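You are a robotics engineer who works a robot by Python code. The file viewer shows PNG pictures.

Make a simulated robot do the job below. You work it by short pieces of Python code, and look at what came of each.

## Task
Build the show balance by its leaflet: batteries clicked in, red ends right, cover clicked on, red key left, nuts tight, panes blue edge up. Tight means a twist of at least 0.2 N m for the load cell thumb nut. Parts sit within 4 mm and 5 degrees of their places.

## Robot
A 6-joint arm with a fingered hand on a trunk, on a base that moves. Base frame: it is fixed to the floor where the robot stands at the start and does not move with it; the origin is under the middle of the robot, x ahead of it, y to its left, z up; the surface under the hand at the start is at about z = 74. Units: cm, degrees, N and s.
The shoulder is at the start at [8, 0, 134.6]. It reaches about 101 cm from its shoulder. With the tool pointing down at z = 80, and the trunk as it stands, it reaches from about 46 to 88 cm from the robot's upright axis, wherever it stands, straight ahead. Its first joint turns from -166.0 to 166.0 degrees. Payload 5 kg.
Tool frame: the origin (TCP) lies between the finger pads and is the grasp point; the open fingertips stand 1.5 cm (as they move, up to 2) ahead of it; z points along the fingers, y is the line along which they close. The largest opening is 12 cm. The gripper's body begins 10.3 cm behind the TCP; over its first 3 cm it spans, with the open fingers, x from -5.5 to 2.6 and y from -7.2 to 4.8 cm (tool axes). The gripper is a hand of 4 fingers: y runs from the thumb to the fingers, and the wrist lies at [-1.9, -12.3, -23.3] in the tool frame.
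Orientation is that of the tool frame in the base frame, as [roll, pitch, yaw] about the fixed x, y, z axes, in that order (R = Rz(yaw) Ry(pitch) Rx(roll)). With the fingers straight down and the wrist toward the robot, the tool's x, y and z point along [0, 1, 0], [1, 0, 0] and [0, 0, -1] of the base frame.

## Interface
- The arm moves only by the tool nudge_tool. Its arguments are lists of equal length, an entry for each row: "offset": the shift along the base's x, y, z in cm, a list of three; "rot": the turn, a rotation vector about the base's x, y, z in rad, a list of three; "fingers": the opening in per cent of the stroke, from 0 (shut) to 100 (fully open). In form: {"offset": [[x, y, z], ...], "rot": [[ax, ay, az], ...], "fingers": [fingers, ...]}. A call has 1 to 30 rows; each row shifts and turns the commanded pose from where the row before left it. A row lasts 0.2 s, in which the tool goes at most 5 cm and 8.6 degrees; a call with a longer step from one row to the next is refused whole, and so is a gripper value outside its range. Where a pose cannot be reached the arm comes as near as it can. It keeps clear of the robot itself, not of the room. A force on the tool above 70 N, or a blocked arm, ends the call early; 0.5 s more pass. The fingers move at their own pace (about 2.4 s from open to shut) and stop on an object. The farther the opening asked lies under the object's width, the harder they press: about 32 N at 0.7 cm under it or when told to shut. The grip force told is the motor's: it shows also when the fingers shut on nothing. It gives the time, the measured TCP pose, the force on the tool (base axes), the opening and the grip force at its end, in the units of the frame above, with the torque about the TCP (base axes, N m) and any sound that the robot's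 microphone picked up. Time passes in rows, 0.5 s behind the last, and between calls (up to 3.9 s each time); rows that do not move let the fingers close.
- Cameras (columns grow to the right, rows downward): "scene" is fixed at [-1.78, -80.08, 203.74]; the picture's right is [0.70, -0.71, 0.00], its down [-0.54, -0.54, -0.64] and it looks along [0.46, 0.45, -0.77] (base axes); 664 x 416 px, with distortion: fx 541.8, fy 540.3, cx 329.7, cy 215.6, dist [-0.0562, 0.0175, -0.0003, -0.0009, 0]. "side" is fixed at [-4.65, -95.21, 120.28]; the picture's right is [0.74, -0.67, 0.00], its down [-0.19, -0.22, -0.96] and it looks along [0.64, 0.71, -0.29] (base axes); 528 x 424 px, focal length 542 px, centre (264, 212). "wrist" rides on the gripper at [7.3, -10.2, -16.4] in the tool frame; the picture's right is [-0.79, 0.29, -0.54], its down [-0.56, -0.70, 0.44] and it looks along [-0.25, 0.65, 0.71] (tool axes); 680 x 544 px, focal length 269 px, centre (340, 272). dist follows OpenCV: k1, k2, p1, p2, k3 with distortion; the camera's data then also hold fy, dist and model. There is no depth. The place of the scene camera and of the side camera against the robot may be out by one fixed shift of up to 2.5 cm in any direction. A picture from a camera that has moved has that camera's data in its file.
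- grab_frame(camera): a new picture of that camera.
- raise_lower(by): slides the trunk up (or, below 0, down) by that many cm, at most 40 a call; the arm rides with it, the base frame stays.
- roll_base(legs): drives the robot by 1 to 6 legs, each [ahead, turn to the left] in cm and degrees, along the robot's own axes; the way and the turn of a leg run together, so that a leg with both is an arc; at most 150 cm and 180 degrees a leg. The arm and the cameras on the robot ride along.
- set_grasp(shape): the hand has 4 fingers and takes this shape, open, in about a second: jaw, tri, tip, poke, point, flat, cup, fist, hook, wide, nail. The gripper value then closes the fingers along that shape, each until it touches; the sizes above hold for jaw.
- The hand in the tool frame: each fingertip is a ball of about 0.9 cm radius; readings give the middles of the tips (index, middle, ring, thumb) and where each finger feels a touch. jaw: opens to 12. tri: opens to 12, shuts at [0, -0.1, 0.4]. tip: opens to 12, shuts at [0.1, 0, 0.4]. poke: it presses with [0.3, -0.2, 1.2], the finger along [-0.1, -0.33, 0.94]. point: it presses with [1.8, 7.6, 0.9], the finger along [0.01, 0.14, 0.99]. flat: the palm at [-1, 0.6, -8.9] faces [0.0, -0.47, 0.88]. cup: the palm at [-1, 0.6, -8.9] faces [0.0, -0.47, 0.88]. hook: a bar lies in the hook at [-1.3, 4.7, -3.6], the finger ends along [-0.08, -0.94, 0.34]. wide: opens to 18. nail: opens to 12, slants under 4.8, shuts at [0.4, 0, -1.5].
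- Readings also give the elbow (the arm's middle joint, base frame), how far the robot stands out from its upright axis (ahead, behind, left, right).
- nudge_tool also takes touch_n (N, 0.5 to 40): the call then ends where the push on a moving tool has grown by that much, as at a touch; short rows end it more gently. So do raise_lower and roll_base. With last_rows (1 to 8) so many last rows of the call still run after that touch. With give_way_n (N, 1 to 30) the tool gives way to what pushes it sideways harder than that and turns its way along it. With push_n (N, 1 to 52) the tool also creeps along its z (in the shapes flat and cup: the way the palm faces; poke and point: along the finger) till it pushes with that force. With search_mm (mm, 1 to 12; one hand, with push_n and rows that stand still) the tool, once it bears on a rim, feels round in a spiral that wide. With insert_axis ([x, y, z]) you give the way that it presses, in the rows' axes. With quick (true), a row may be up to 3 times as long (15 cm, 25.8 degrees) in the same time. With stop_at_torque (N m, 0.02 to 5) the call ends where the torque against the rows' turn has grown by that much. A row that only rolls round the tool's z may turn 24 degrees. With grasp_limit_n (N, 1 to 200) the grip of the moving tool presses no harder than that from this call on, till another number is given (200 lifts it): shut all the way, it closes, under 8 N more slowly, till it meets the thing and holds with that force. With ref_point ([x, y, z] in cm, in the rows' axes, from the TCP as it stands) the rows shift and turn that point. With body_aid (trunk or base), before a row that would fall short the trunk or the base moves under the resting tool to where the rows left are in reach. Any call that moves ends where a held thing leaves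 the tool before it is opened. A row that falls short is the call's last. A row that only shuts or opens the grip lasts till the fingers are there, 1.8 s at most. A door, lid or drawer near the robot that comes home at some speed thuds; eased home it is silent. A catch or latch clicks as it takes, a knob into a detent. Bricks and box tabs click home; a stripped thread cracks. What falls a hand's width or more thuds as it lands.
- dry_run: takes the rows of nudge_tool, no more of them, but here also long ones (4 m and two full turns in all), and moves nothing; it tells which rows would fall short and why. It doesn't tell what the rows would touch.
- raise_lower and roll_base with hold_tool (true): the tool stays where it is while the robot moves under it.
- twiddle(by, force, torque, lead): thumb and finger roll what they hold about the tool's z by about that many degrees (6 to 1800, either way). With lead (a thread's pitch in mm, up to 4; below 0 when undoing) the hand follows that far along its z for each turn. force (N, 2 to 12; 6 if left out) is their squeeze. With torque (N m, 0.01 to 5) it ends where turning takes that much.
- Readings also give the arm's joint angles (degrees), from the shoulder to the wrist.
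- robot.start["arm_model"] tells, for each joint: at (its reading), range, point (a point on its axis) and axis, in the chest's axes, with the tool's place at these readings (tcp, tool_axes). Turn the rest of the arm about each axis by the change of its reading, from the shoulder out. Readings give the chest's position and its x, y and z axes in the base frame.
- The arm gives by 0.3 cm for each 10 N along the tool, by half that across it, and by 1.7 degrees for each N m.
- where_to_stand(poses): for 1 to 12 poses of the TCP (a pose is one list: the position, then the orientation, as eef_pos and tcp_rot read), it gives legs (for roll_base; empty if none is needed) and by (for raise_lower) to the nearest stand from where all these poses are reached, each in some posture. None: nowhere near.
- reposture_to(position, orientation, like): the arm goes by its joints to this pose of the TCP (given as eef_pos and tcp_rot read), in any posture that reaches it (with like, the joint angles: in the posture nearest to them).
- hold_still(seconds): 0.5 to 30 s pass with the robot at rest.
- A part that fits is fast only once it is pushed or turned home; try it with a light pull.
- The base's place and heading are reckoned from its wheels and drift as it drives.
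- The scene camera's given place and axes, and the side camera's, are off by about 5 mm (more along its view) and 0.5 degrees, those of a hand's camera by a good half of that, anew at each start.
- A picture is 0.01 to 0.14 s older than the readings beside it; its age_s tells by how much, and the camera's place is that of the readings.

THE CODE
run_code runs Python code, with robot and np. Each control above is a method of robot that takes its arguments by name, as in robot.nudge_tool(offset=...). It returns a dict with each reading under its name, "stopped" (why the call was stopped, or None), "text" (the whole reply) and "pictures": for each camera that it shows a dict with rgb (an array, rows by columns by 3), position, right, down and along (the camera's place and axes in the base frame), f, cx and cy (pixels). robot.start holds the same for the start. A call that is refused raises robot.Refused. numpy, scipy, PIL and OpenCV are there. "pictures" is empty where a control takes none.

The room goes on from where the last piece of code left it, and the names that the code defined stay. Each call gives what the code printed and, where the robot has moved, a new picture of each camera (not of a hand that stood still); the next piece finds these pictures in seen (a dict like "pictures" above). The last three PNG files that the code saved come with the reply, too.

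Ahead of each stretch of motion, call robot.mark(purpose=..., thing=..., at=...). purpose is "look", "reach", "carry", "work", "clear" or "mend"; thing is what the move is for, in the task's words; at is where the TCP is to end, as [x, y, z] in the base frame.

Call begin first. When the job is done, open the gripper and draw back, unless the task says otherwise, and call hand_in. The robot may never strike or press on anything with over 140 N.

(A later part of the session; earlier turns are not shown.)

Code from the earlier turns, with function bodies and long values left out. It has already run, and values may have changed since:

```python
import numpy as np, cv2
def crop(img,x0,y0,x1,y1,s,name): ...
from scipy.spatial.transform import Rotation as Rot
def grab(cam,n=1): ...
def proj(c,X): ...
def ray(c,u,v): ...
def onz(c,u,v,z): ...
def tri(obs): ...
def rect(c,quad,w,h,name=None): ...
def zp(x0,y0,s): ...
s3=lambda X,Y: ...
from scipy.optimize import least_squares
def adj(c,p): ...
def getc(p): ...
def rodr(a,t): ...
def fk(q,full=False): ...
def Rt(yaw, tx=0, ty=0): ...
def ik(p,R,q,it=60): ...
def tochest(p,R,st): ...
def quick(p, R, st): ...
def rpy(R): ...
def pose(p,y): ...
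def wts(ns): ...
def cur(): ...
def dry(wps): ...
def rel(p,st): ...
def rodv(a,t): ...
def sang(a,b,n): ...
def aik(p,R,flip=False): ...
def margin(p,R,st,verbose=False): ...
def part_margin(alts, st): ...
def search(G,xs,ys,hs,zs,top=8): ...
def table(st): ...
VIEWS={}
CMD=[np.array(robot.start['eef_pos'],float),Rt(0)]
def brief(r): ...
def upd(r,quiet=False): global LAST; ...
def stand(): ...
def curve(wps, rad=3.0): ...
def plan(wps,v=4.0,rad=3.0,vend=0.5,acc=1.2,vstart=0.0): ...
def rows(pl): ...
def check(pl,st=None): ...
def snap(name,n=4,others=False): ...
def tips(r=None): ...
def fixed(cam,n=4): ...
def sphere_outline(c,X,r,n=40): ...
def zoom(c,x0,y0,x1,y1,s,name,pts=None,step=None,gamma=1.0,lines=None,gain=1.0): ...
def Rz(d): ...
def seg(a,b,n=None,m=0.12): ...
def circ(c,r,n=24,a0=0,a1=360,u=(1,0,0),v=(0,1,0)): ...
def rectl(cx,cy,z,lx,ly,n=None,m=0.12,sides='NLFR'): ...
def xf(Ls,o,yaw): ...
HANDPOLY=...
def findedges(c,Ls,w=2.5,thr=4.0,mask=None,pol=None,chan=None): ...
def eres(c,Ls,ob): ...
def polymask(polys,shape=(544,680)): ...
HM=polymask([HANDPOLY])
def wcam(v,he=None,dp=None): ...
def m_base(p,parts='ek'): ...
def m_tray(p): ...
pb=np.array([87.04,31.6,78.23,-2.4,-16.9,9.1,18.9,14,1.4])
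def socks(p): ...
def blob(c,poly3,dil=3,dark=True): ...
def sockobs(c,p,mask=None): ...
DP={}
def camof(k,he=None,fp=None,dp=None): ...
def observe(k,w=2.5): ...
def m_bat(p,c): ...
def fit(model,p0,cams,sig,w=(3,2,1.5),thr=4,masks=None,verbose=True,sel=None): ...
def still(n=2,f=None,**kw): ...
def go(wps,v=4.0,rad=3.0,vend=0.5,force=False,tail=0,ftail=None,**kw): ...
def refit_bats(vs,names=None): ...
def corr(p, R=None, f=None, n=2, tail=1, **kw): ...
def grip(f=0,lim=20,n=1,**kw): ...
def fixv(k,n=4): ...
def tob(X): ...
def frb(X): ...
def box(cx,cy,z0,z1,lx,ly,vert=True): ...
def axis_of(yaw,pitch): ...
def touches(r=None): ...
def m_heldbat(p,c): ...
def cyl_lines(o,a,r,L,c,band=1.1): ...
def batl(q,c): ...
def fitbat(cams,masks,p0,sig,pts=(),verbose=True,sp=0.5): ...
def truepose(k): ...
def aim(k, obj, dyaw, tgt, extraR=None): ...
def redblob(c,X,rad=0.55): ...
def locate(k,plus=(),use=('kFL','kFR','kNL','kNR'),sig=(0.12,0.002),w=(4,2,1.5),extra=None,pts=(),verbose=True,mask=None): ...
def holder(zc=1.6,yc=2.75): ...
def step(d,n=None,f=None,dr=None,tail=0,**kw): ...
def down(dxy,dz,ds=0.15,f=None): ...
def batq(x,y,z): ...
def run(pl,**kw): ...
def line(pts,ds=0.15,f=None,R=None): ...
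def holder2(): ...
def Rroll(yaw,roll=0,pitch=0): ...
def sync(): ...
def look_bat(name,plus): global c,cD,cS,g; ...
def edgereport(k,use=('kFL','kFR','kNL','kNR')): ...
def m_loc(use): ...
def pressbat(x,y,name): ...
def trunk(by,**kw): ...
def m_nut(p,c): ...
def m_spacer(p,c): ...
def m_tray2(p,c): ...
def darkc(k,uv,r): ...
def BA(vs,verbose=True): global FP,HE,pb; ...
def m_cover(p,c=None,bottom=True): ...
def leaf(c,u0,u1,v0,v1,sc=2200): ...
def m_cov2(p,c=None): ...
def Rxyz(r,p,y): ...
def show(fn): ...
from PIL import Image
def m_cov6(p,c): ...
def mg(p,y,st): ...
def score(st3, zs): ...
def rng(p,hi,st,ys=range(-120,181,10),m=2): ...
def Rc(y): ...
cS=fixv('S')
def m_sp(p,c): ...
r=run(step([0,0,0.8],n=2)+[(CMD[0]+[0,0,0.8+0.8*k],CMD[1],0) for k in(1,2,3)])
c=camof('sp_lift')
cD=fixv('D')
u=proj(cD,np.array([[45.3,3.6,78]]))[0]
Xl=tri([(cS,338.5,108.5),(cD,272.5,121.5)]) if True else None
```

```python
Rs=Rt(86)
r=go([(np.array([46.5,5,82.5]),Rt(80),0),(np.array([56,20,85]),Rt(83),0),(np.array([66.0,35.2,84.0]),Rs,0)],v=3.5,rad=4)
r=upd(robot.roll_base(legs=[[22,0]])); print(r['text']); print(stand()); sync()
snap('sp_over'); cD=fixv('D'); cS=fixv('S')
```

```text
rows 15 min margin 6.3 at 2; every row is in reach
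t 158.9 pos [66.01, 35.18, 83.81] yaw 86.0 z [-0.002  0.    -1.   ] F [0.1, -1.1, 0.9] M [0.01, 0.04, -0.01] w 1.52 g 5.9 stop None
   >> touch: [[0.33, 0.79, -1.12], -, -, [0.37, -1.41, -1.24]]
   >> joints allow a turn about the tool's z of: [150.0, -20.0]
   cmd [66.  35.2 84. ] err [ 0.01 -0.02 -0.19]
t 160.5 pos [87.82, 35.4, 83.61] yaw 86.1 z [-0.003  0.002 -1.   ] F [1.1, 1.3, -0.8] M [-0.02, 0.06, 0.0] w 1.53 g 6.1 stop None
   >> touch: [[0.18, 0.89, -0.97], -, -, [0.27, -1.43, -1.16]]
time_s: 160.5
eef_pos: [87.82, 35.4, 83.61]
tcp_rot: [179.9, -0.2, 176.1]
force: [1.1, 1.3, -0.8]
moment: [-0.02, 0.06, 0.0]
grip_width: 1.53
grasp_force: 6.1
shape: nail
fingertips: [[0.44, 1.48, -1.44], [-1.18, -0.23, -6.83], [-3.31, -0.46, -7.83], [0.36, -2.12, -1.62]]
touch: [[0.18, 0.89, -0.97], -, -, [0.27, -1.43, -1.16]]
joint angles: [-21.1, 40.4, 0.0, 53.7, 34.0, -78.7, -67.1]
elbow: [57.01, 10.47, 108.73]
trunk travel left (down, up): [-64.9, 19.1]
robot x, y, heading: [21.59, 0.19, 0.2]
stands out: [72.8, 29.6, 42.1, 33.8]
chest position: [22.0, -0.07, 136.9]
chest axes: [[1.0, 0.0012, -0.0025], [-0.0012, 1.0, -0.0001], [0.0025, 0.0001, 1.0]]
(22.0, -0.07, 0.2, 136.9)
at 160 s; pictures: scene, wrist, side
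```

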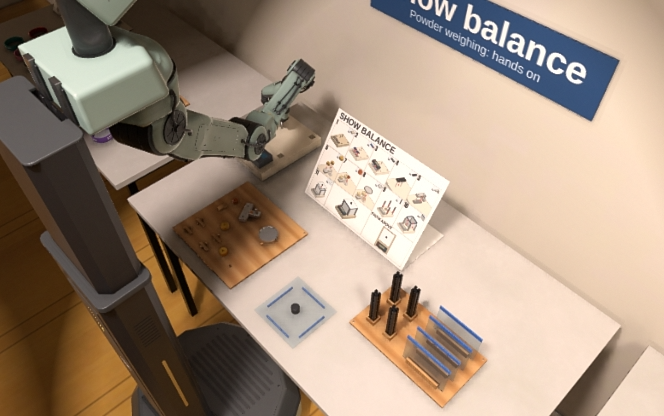

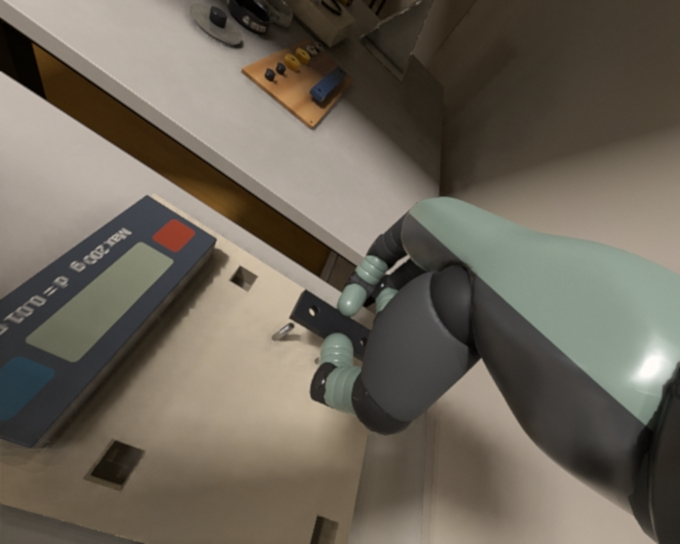

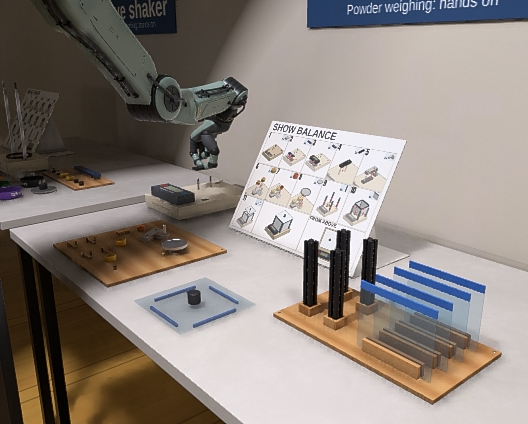

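```python
print(HANDPOLY); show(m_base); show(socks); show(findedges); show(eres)
NAILM=polymask([[(680,255),(560,232),(490,205),(440,194),(410,203),(372,240),(352,265),(336,300),(300,285),(286,320),(318,340),(308,372),(306,402),(355,425),(385,440),(420,425),(482,372),(540,450),(640,544),(680,544)]])
VIEWS['sp_over']['mask']=NAILM
c=locate('sp_over',use=('kNL','kNR','kFR'),sig=(0.5,0.5,0.2,0.003,0.003,0.01),w=(7,4,2,1.5))
studs=[frb([s*2.21,3.63,0]) for s in(-1,1)]
L=m_loc(('kNL','kNR','kFR'))+[np.array([s,s+[0,0,3.43]]) for s in studs]
zoom(c,0,180,440,544,3,'/tmp/a.png',gamma=0.7,lines=L)
zoom(c,260,270,390,380,9,'/tmp/b.png',gamma=0.6)
```

```text
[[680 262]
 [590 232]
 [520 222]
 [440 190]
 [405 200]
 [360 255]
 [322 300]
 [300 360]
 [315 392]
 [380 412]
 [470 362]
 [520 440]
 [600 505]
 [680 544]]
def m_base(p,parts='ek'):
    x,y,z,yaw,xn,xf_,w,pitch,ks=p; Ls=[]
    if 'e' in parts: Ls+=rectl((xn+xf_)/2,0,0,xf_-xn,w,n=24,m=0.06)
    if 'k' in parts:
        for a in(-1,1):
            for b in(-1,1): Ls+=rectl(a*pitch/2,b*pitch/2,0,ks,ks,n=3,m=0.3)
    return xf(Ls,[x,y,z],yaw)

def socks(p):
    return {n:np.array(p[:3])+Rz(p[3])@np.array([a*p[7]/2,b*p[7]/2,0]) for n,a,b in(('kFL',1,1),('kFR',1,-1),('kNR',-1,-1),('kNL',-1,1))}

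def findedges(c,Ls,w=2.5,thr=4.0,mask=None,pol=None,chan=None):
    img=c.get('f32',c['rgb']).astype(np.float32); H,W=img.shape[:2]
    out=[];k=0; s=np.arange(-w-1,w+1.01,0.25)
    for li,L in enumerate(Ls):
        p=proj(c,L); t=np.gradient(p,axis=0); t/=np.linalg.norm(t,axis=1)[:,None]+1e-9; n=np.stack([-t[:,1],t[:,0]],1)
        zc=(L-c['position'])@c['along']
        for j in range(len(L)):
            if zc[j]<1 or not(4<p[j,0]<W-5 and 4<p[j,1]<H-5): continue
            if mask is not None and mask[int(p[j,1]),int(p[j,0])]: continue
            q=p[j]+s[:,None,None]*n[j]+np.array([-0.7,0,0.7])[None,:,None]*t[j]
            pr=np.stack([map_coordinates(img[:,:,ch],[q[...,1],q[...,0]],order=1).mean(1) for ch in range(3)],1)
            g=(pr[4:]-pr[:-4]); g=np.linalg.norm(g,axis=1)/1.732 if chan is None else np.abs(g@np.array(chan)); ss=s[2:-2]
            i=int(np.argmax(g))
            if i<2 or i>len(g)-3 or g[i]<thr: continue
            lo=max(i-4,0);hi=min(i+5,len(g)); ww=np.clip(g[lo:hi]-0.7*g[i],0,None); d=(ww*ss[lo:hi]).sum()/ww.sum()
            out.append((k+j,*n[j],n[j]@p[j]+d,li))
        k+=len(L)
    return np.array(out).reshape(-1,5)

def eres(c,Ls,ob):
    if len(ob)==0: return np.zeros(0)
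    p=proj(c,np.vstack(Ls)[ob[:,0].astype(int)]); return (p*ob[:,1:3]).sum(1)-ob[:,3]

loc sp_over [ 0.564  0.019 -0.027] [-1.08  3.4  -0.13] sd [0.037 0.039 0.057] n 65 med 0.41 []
at 160 s; pictures: a.png, b.png
```

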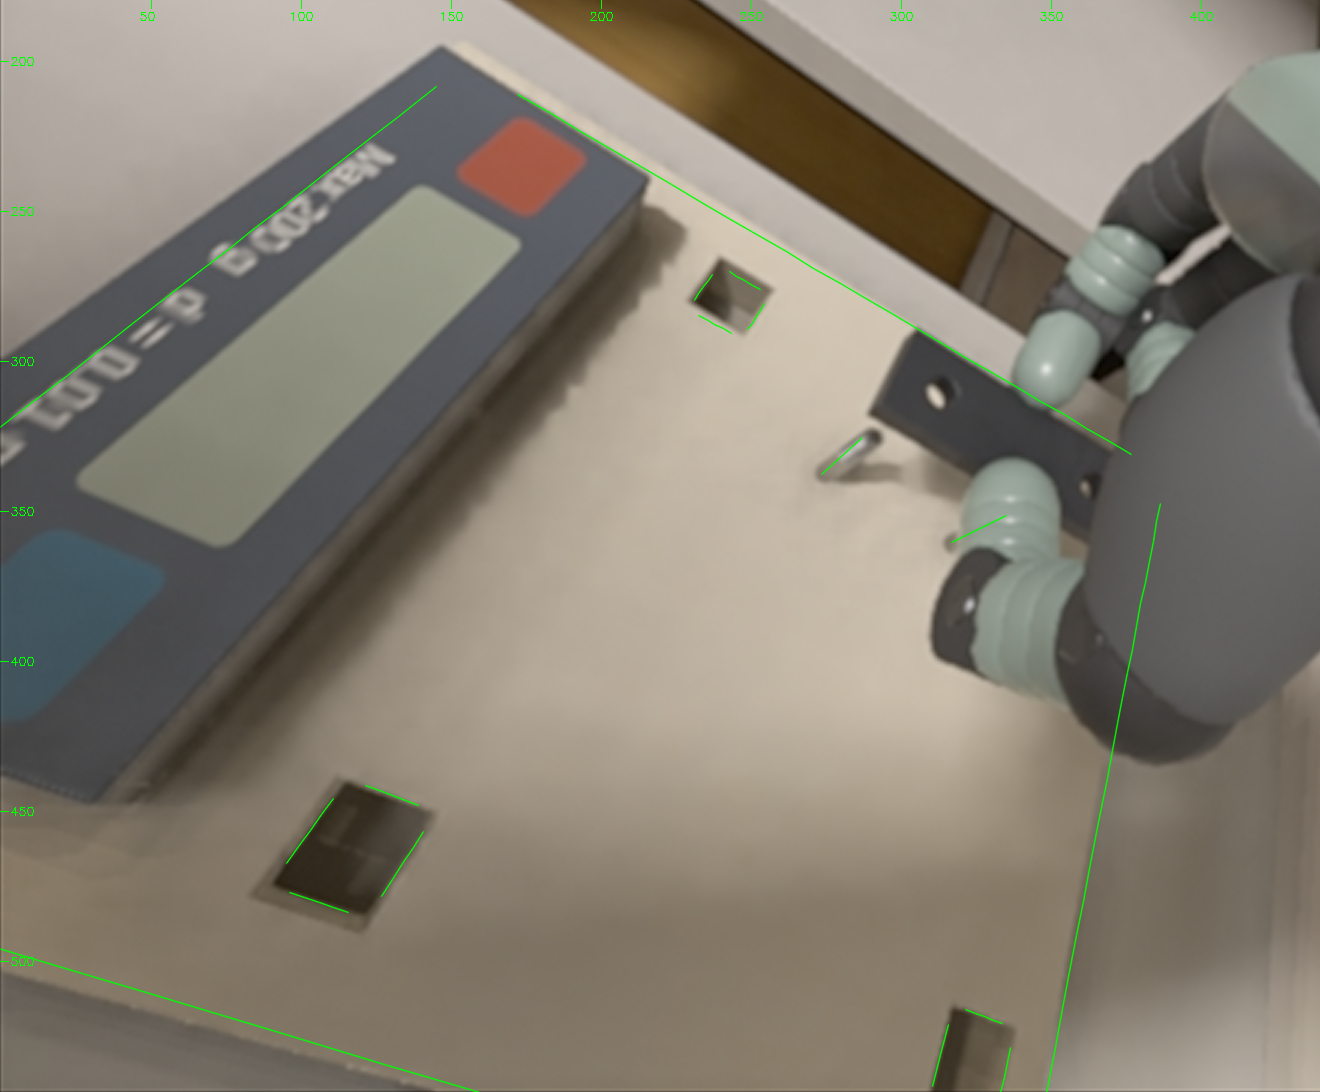

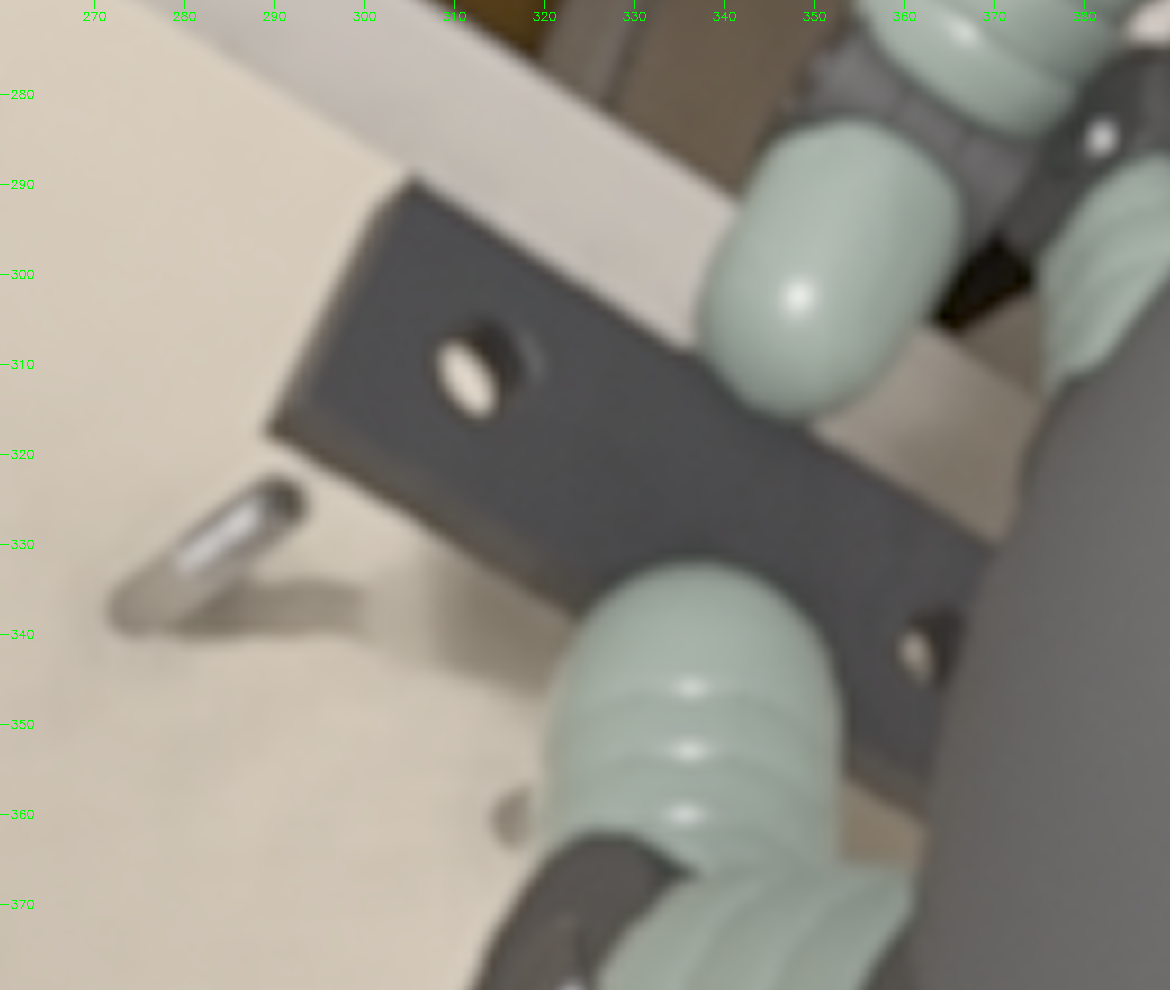

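```python
DP['sp_over']=np.zeros(6); c=camof('sp_over')
def pk(u,v,s=3,x0=0,y0=180): return ((u-(s-1)/2)/s+x0,(v-(s-1)/2)/s+y0)
for n,P in (('NR',[(340,778),(437,813),(363,932),(250,897)]),('NL',[(720,258),(773,290),(746,335),(688,300)]),('FR',[(952,1006),(1015,1027)]),('stud',[(826,473),(953,543)])):
    print(n,[tob(onz(c,*pk(*a),pb[2]))[:2].round(2) for a in P])
print('edgeR',[tob(onz(c,*pk(*a),pb[2]))[:2].round(2) for a in [(0,970),(430,1087)]])
print('edgeL',[tob(onz(c,*pk(*a),pb[2]))[:2].round(2) for a in [(460,42),(900,326)]])
print('edgeF',[tob(onz(c,*pk(*a),pb[2]))[:2].round(2) for a in [(1105,765),(1050,1085)]])
print('cover',[tob(onz(c,*pk(*a),pb[2]+2.7))[:2].round(2) for a in [(441,45),(650,178),(92,802)]])
print('disp',[tob(onz(c,*pk(*a),pb[2]+2.7))[:2].round(2) for a in [(420,182),(523,243),(222,550),(72,480)]])
print('stud top',[tob(onz(c,290.3,325.3,pb[2]+h)).round(2) for h in(3.2,3.43,3.7,4.0)])
```

```text
NR [array([-8.15, -6.08]), array([-6.3 , -6.06]), array([-6.25, -7.93]), array([-8.18, -7.95])]
NL [array([-8.18,  7.96]), array([-6.36,  7.98]), array([-6.31,  6.2 ]), array([-8.2 ,  6.21])]
FR [array([ 5.98, -6.07]), array([ 7.82, -6.02])]
stud [array([-2.35,  3.73]), array([2.08, 3.76])]
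edgeR [array([-10.51,  -9.54]), array([-3.86, -9.49])]
edgeL [array([-17.33,   9.53]), array([-2.3 ,  9.35])]
edgeF [array([9.  , 0.12]), array([ 9.14, -6.78])]
cover [array([-16.28,   7.29]), array([-10.66,   7.25]), array([-10.64,  -7.24])]
disp [array([-14.21,   3.89]), array([-11.77,   3.86]), array([-11.78,  -3.81]), array([-14.17,  -3.74])]
stud top [array([-2.38,  3.81,  3.2 ]), array([-2.44,  3.69,  3.43]), array([-2.5 ,  3.56,  3.7 ]), array([-2.58,  3.41,  4.  ])]
at 160 s; pictures: none, as the robot has not moved
```

```python
COV=[-13.22,0.0,2.7,0.0,5.62,14.5,0.42,2.42,7.66,0.42,5.53,1.86,2.4]
def m_covtop(q):
    x,y,z,yaw,W,L,dx,dw,dl,kx,ky,kw,kl=q
    Ls=rectl(0,0,0,W,L,n=14,m=0.1)+rectl(dx,0,0.01,dw,dl,n=8,m=0.2)+rectl(kx,ky,0.01,kw,kl,n=4,m=0.3)+rectl(kx,-ky,0.01,kw,kl,n=4,m=0.3)
    return xf(Ls,frb([x,y,z]),pb[3]+yaw)
def m_loc2(use,sides='LRF',cover=True,ks=1.86):
    x,y,z,yaw,xn,xf_,w,pitch,_=pb
    Ls=xf(rectl((xn+xf_)/2,0,0,xf_-xn,w,n=30,m=0.04,sides=sides),[x,y,z],yaw) if sides else []
    for n,x in socks(pb).items():
        if n in use: Ls+=xf(rectl(0,0,0,ks,ks,n=5,m=0.2),x,pb[3])
    if cover: Ls+=m_covtop(COV)
    return Ls
def loc2(k,use=('kFL','kFR','kNL','kNR'),sides='LRF',cover=True,sig=(0.4,0.4,0.15,0.002,0.002,0.006),w=(3,2,1.5),extra=None,dp0=None,mask=None,verbose=True,pts=()):
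    v=VIEWS[k]; dp0=np.zeros(6) if dp0 is None else np.array(dp0,float); dp=dp0.copy(); mk=mask if mask is not None else v.get('mask',HM)
    Ls=m_loc2(use,sides,cover)+(extra or []); S_=np.array(sig)
    for ww in w:
        c=wcam(v,None,dp); ob=findedges(c,Ls,ww,3,mk)
        f=lambda x:(lambda c:np.concatenate([eres(c,Ls,ob)/0.5,(x-dp0)/S_*1.0]+[(proj(c,X)[0]-uv)/0.3 for X,uv in pts]))(wcam(v,None,x))
        s=least_squares(f,dp,loss='cauchy',x_scale=S_); dp=s.x
    DP[k]=dp; c=wcam(v,None,dp); sd=np.sqrt(np.diag(np.linalg.inv(s.jac.T@s.jac)))
    if verbose: print('loc',k,dp[:3].round(3),np.degrees(dp[3:]).round(2),'sd',sd[:3].round(3),'n',len(ob),'med %.2f'%np.median(np.abs(eres(c,Ls,ob))))
    return c
c=loc2('sp_over',use=('kNL','kNR','kFR'),cover=False,dp0=[0.2,-0.03,0,0,0,0],w=(2,1.5,1.2))
VIEWS['cov_done']['mask']=polymask([[(680,255),(560,232),(490,205),(440,194),(410,203),(372,235),(345,262),(350,282),(362,300),(355,350),(335,380),(300,400),(278,430),(285,458),(340,455),(390,425),(482,365),(540,450),(640,544),(680,544)]])
c2=loc2('cov_done',sides='NLRF',cover=False,sig=(0.15,0.15,0.15,0.002,0.002,0.002))
COV=list(fit(lambda q,c:m_covtop(q),COV,[c,c2],[0.2,0.2,0.2,1,0.2,0.2,0.2,0.1,0.2,0.2,0.2,0.1,0.1],masks=[NAILM,VIEWS['cov_done']['mask']],w=(3,2,1.5)))
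c=loc2('sp_over',use=('kNL','kNR','kFR'),dp0=[0.2,-0.03,0,0,0,0],w=(2,1.5,1.2))
zoom(c,0,180,440,544,3,'/tmp/a.png',gamma=0.7,lines=m_loc2(('kNL','kNR','kFR'))+[np.array([s,s+[0,0,3.43]]) for s in studs])
zoom(c2,150,170,420,430,4,'/tmp/b.png',gamma=0.7,lines=m_loc2(('kNL','kNR','kFL'),'NLF')+[np.array([s,s+[0,0,3.43]]) for s in studs])
```

```text
loc sp_over [ 0.256 -0.032 -0.167] [ 0.08 -0.07 -0.17] sd [0.02  0.019 0.018] n 74 med 0.12
loc cov_done [ 0.084 -0.039 -0.082] [-0.04 -0.06 -0.03] sd [0.018 0.025 0.049] n 127 med 0.15
fit [-1.3199e+01  7.0000e-03  2.6550e+00 -3.6000e-02  5.5630e+00  1.4505e+01
  5.2000e-01  2.4510e+00  7.6270e+00  5.0500e-01  5.5540e+00  1.8700e+00
  2.3840e+00] sd [0.005 0.004 0.008 0.053 0.01  0.013 0.007 0.01  0.012 0.008 0.007 0.015
 0.015] n [93, 95] med [0.13, 0.17]
loc sp_over [ 0.249 -0.039 -0.16 ] [ 0.16 -0.12 -0.17] sd [0.009 0.012 0.014] n 167 med 0.10
at 160 s; pictures: a.png, b.png
```

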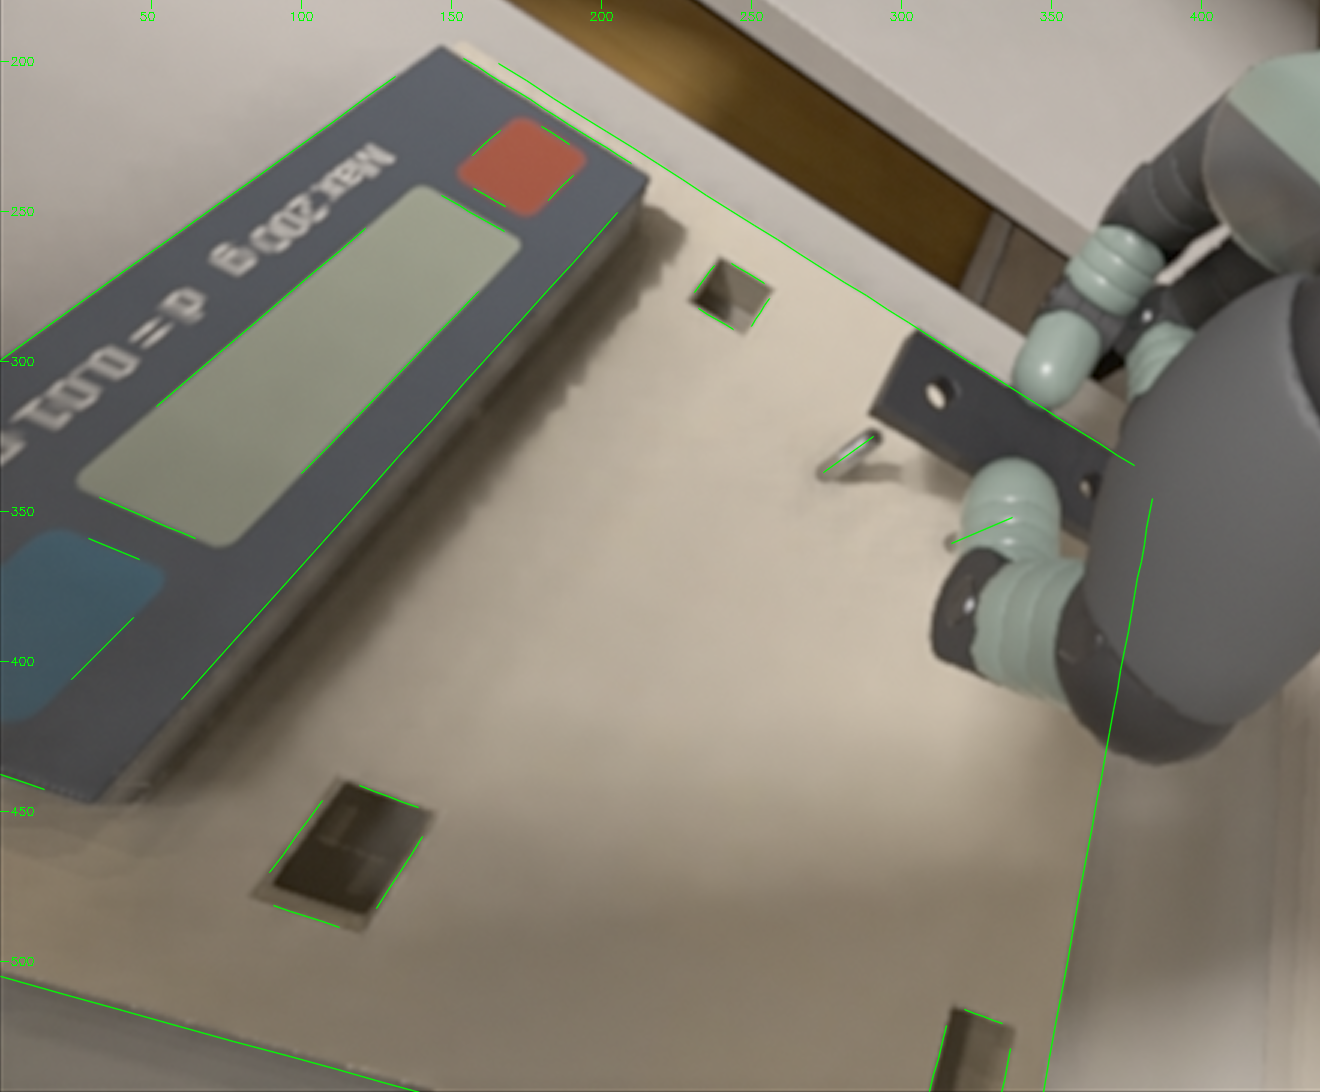

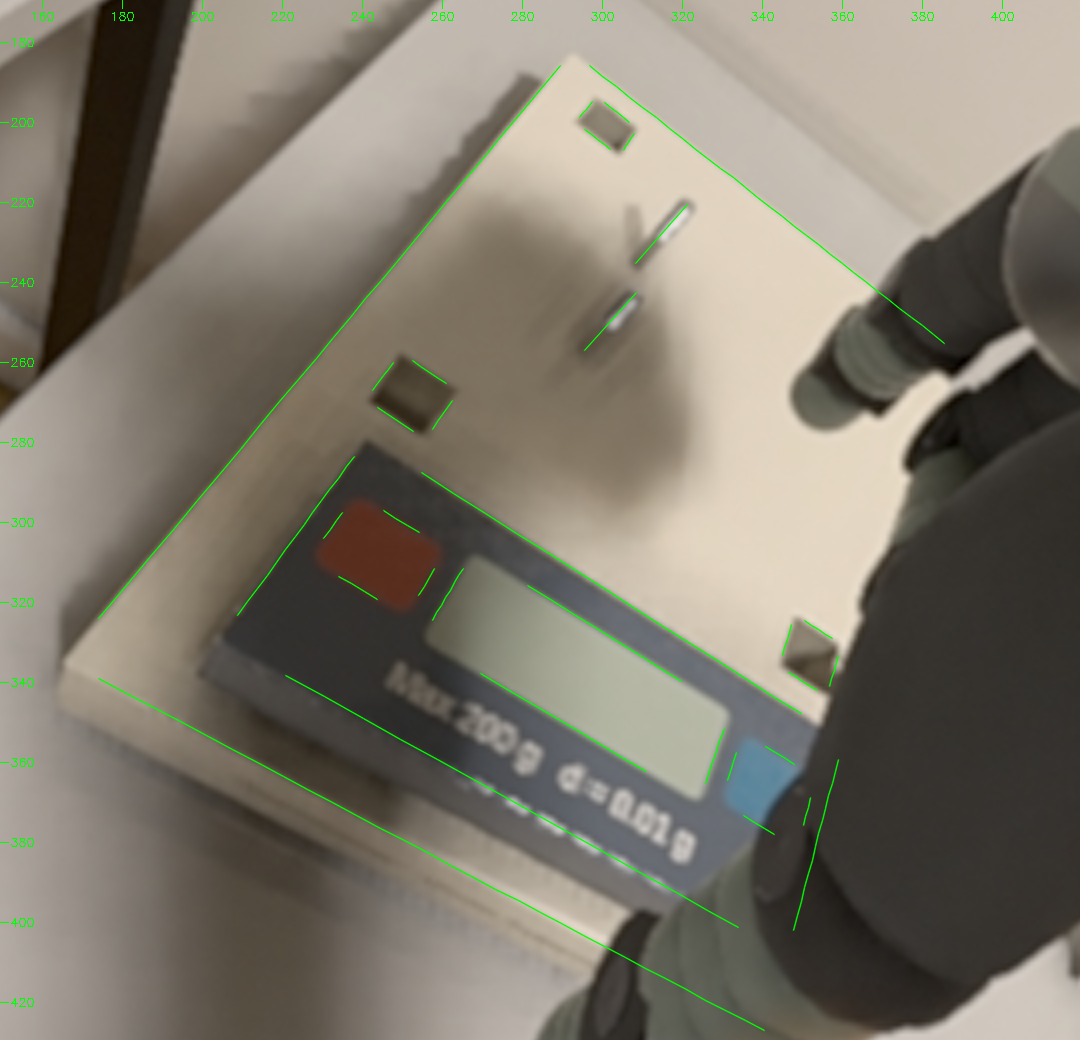

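```python
def cyl(c,x,y,z0,z1,r,n=6,cap=True):
    # silhouette lines of an upright cylinder + far arc of its top
    d=np.array([x,y])-c['position'][:2]; a=np.degrees(np.arctan2(d[1],d[0])); e=np.array([-d[1],d[0],0])/np.linalg.norm(d)
    Ls=[np.linspace(np.array([x,y,z0])+s*r*e,np.array([x,y,z1])+s*r*e,n) for s in(1,-1)]
    return Ls,a
def m_studs(q,c,which=(0,1)):
    out=[]
    for i in which:
        X=frb([q[2*i],q[2*i+1],0]); Ls,a=cyl(c,X[0],X[1],X[2]+0.3,X[2]+q[4]-0.3,q[5],7)
        out+=Ls+[circ([X[0],X[1],X[2]+q[4]],q[5],5,a-50,a+50),circ(X,q[5],5,a+130,a+230)]
    return out
c=camof('sp_over'); c2=camof('cov_done')
M1=polymask([[(680,255),(560,232),(490,205),(440,194),(410,203),(372,240),(352,265),(336,300),(300,285),(286,319),(322,340),(318.5,362),(306,380),(306,402),(355,425),(385,440),(420,425),(482,372),(540,450),(640,544),(680,544)]])
ST=fit(m_studs,[-2.2,3.62,2.2,3.62,3.5,0.25],[c,c2],[0.2,0.2,0.2,0.2,0.3,0.05],masks=[M1,VIEWS['cov_done']['mask']],w=(1.5,1.2,1.0),thr=3)
pT,RT=truepose('sp_over'); print(pT)
def m_sph(p,c):
    x,y,z,yaw,rx,ry,L,W,H,ph,rh=p
    R=Rxyz(rx,ry,yaw); cl=(c['position']-[x,y,z])@R
    Ls=rectl(0,0,0,L,W,n=16,m=0.06,sides='L')+rectl(0,0,0,L,W,n=6,m=0.2,sides='N')+rectl(0,0,-H,L,W,n=16,m=0.06,sides='R')
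    for s in(-1,1):
        a=np.degrees(np.arctan2(0-cl[1],s*ph/2-cl[0]))
        Ls+=[circ([s*ph/2,0,0],rh,5,a+140,a+220),circ([s*ph/2,0,-H],rh,5,a-40,a+40)]
    return [l@R.T+[x,y,z] for l in Ls]
FM=polymask([[(334,306),(340,285),(370,285),(375,300),(372,325),(352,320),(340,316)],[(319,345),(322,334),(337,329),(353,338),(356,356),(350,380),(318,380)],[(370,322),(400,322),(400,380),(360,380),(364,350)]])
p0=np.r_[pT+RT@[0.38,-0.26,-1.3],-2.0,0,0,7.0,2.2,0.6,4.4,0.31]
print(p0)
psh=fit(m_sph,p0,[c],[0.2,0.07,0.1,3,3,3,0.1,0.05,0.05,0.02,0.03],masks=[FM],w=(3,2,1.2,1.0))
print('tool',(psh[:3]-pT)@RT, 'base',tob(psh[:3]))
zoom(c,260,270,390,380,9,'/tmp/a.png',gamma=0.6,lines=m_sph(psh,c)+m_studs(ST,c))
u=proj(cD,np.array([psh[:3]]))[0]; 
Lb=[l@Rxyz(psh[4],psh[5],psh[3]).T+psh[:3] for l in box(0,0,-psh[8],0,psh[6],psh[7])]
a=zoom(cD,u[0]-25,u[1]-20,u[0]+25,u[1]+30,12,None,gamma=0.7,lines=Lb+m_studs(ST,cD)); b=zoom(cD,u[0]-25,u[1]-20,u[0]+25,u[1]+30,12,None,gamma=0.7)
Image.fromarray(np.hstack([a,b])).save('/tmp/b.png')
```

```text
fit [-2.177  3.637  2.259  3.631  3.304  0.278] sd [0.012 0.012 0.023 0.015 0.037 0.008] n [25, 37] med [0.13, 0.15]
[88.0690239  35.36058141 83.44965656]
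[87.67308987 35.12206764 84.7490208  -2.          0.          0.
  7.          2.2         0.6         4.4         0.31      ]
fit [87.834 35.115 84.753 -3.282  1.947 -0.612  7.014  2.204  0.588  4.398
  0.341] sd [0.035 0.044 0.072 0.618 2.177 0.884 0.05  0.033 0.044 0.019 0.023] n [38] med [0.06]
tool [ 0.21890903 -0.25582322 -1.30373976] base [0.15712802 3.71055796 6.75762255]
at 160 s; pictures: a.png, b.png
```

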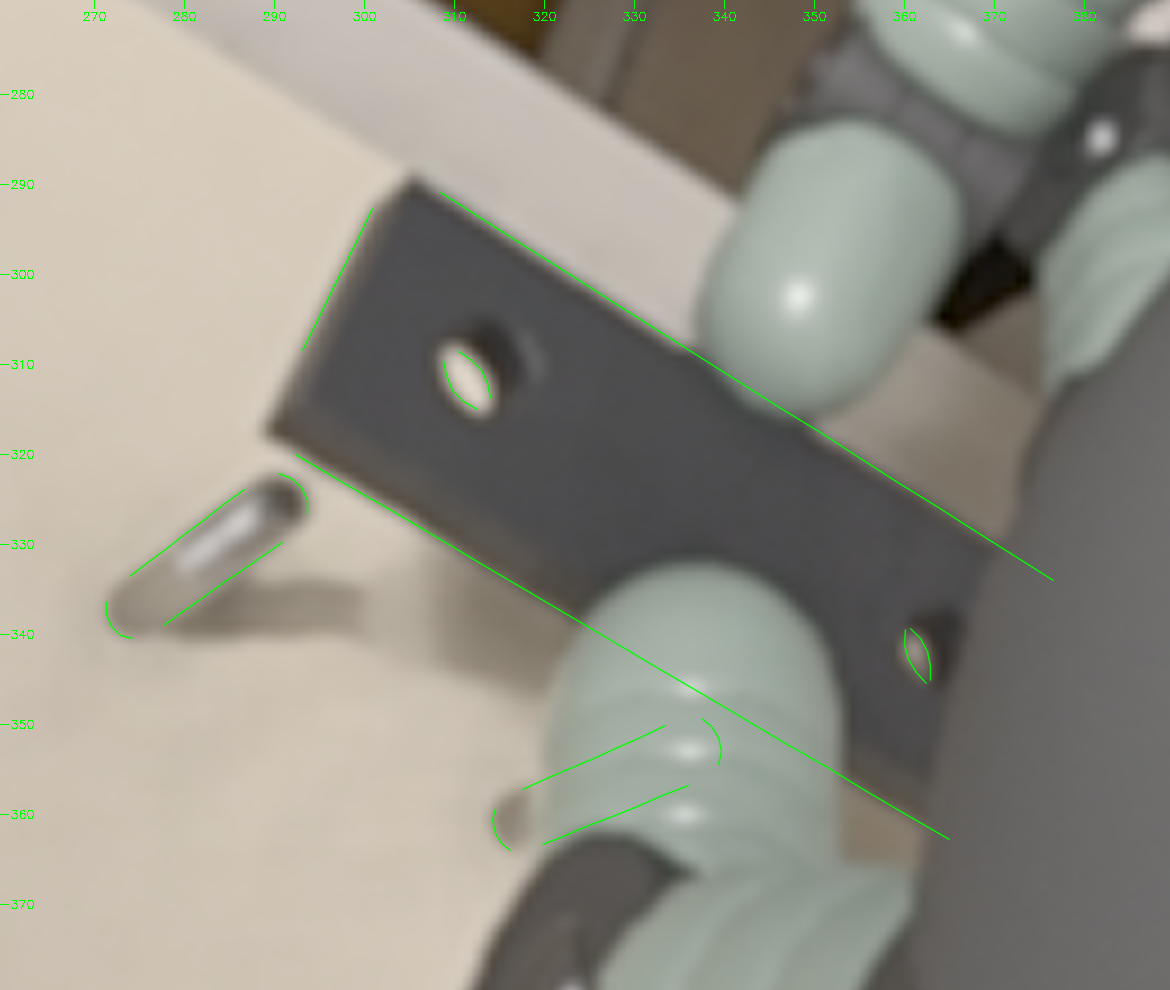

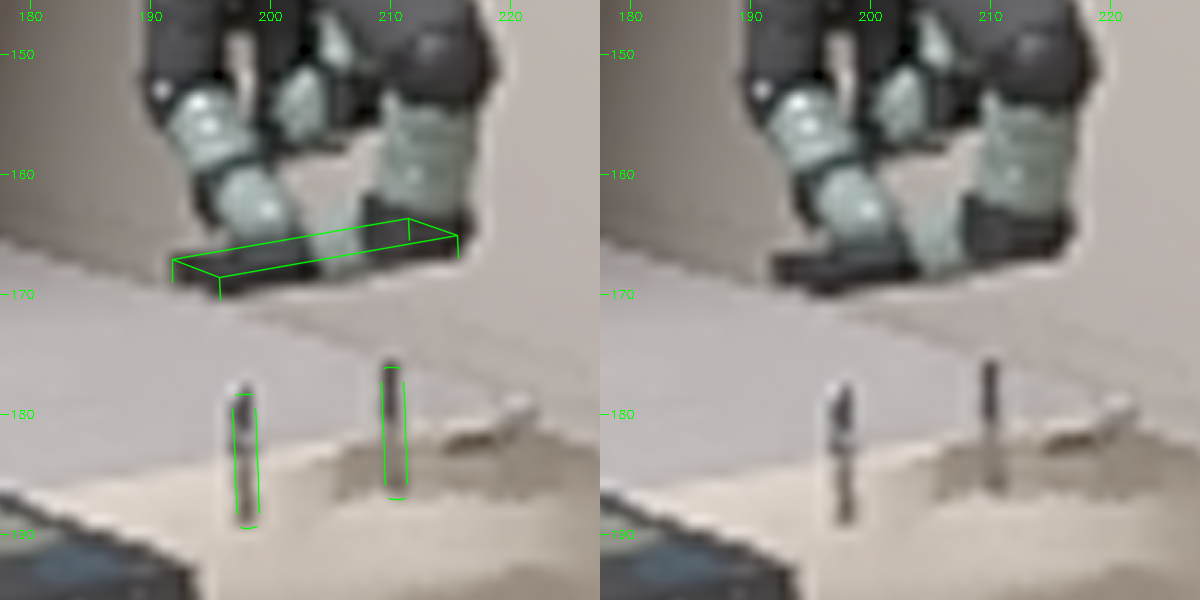

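```python
def m_sph(p,c):
    x,y,z,yaw,rx,ry,L,W,H,ph,rh=p
    R=Rxyz(rx,ry,yaw); cl=(c['position']-[x,y,z])@R
    Ls=rectl(0,0,0,L,W,n=16,m=0.06,sides='L')+rectl(0,0,-H,L,W,n=6,m=0.2,sides='N')+rectl(0,0,-H,L,W,n=16,m=0.06,sides='R')
    for s in(-1,1):
        a=np.degrees(np.arctan2(0-cl[1],s*ph/2-cl[0]))
        Ls+=[circ([s*ph/2,0,0],rh,5,a+140,a+220),circ([s*ph/2,0,-H],rh,5,a-40,a+40)]
    return [l@R.T+[x,y,z] for l in Ls]
def fit_sp(k):
    c=camof(k); pT,RT_=truepose(k); yw=np.degrees(np.arctan2(RT_[1,1],RT_[0,1]))
    p0=np.r_[pT+RT_@[0.22,-0.26,-1.3],yw-89.2,0,0,6.8,2.2,0.6,4.4,0.33]
    p=fit(m_sph,p0,[c],[0.2,0.07,0.08,3,2,2,0.3,0.03,0.03,0.02,0.03],masks=[FM],w=(2,1.2,1.0))
    R=Rxyz(p[4],p[5],p[3]); H=[tob(p[:3]+R@[s*2.2,0,-p[8]]) for s in(-1,1)]
    print('tool',((p[:3]-pT)@RT_).round(3),'holes',np.round(H,3))
    return p,np.array(H)
psh,H=fit_sp('sp_over')
STUD=np.array([[-2.17,3.63],[2.24,3.63]])
e=STUD-H[:,:2]; d=Rz(pb[3])@np.r_[e.mean(0),3.85-H[:,2].mean()]; dyaw=np.degrees((e[1,1]-e[0,1])/4.4); print(d,dyaw)
d[2]+=0.1
r=run(step(d,n=5,dr=[0,0,dyaw],tail=2))
snap('sp_near'); VIEWS['sp_near']['mask']=NAILM
c=loc2('sp_near',use=('kNL','kNR','kFR'),dp0=DP['sp_over'],sig=(0.15,0.15,0.15,0.002,0.002,0.003),w=(2.5,1.5,1.2))
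psh,H=fit_sp('sp_near'); print(STUD-H[:,:2])
zoom(c,260,270,390,380,9,'/tmp/a.png',gamma=0.6,lines=m_studs(ST,c))
cD=fixv('D'); u=proj(cD,np.array([psh[:3]]))[0]; zoom(cD,u[0]-25,u[1]-20,u[0]+25,u[1]+25,16,'/tmp/b.png',gamma=0.7)
```

```text
fit [87.836 35.117 84.748 -3.158  1.69  -0.261  6.77   2.202  0.593  4.398
  0.355] sd [0.032 0.037 0.061 0.568 1.717 0.799 0.047 0.023 0.028 0.019 0.018] n [40] med [0.08]
tool [ 0.217 -0.253 -1.299] holes [[-2.038  3.741  6.15 ]
 [ 2.362  3.72   6.17 ]]
[-0.13201146 -0.09395476 -2.3104068 ] 0.26779135633268325
t 162.0 pos [87.6, 35.22, 81.6] yaw 86.2 z [-0.002  0.004 -1.   ] F [0.1, 0.1, 0.7] M [0.02, -0.01, -0.02] w 1.53 g 6.5 stop None
   >> mean force: [0.19, -0.29, -0.59]
   >> touch: [[0.24, 0.97, -0.96], -, -, [0.27, -1.41, -1.19]]
   >> joints allow a turn about the tool's z of: [140.0, -20.0]
   cmd [87.69 35.31 81.4 ] err [-0.09 -0.09  0.2 ]
loc sp_near [ 0.338 -0.083 -0.055] [ 0.25 -0.06 -0.16] sd [0.006 0.009 0.011] n 156 med 0.10
fit [87.628 34.864 82.784 -1.248 -1.     2.752  6.8    2.206  0.611  4.392
  0.289] sd [0.045 0.046 0.078 0.768 1.78  1.058 0.3   0.025 0.03  0.022 0.025] n [28] med [0.2]
tool [ 0.292 -0.284 -1.241] holes [[-2.262  3.375  4.285]
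 [ 2.131  3.501  4.074]]
[[0.09182522 0.2548913 ]
 [0.10870615 0.12894409]]
at 162 s; pictures: scene, wrist, side, a.png, b.png
```

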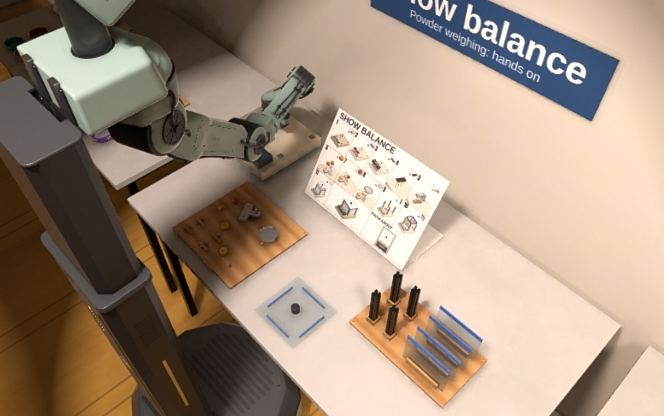

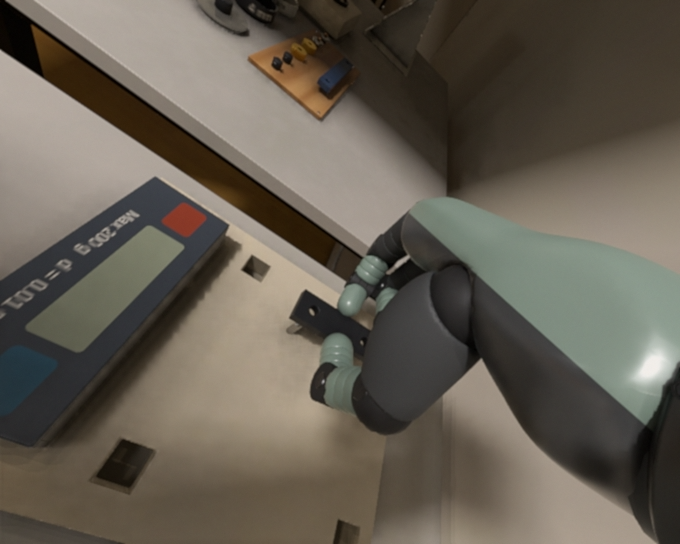

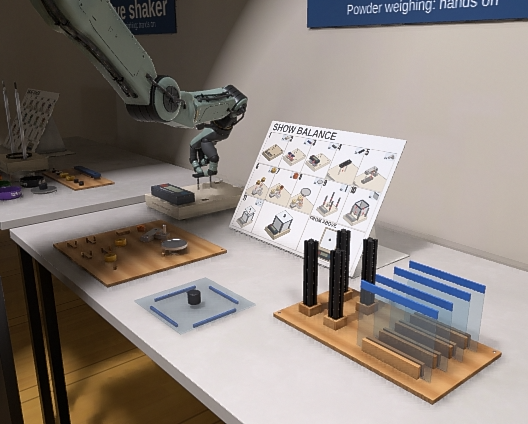

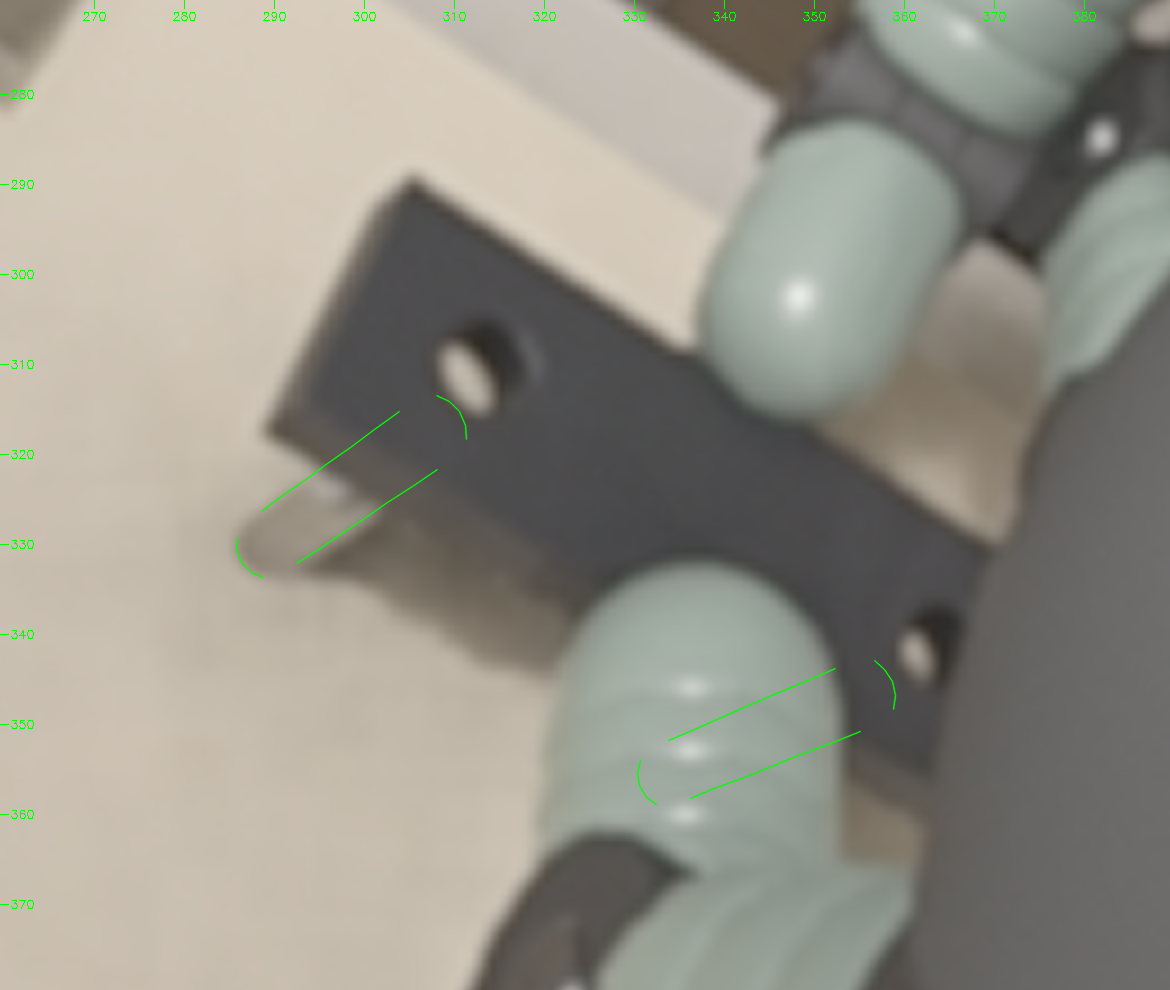

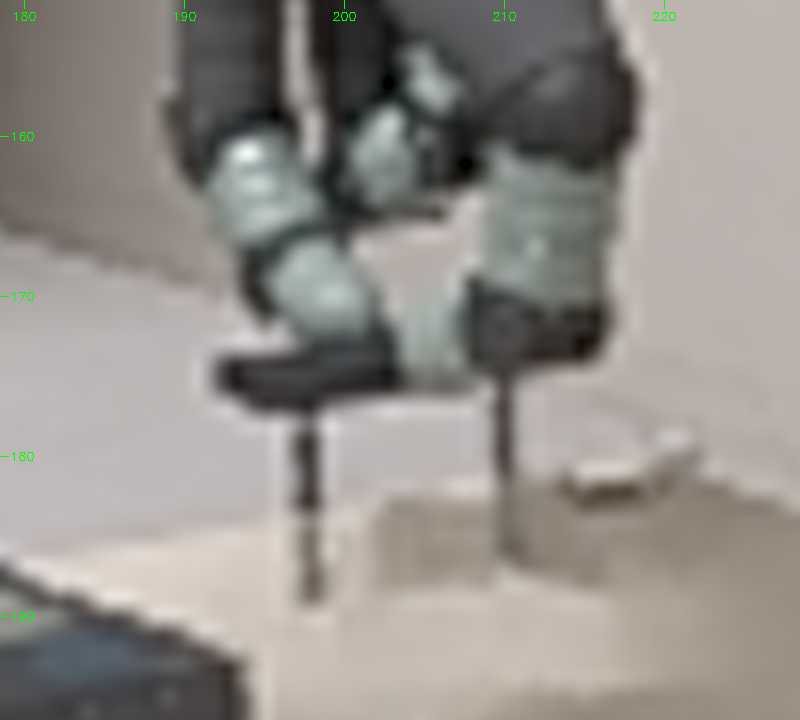

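```python
T=[]
for k,v in VIEWS.items():
    p,R=v['tcp']; t=R.T@(v['position']-p); Rc_=R.T@np.stack([v['right'],v['down'],v['along']],1); T.append((k,t,Rc_))
tm=np.median([t for k,t,_ in T],0); Rm=Rot.from_matrix([x[2] for x in T]).mean()
print(tm)
for k,t,R_ in T[-14:]: print(k,(t-tm).round(3),np.degrees((Rot.from_matrix(R_)*Rm.inv()).as_rotvec()).round(2))
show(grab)
```

```text
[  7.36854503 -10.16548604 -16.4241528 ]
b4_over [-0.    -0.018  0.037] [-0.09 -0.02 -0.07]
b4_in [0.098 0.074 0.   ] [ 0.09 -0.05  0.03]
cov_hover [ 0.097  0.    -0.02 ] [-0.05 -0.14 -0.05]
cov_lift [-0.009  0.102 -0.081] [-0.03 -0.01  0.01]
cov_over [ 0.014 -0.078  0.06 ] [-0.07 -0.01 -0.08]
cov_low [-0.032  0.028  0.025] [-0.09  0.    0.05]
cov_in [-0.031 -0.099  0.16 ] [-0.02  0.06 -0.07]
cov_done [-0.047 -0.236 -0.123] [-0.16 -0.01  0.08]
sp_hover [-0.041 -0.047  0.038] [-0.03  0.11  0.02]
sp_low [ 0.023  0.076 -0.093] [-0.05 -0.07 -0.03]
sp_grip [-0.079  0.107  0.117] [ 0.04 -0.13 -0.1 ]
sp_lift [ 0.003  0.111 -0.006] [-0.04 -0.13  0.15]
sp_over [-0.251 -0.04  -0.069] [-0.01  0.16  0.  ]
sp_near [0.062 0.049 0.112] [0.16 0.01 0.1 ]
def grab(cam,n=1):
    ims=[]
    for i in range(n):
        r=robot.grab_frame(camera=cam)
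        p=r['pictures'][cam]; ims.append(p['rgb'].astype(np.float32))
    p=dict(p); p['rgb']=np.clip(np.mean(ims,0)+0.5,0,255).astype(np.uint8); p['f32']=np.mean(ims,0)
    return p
at 162 s; pictures: none, as the robot has not moved
```

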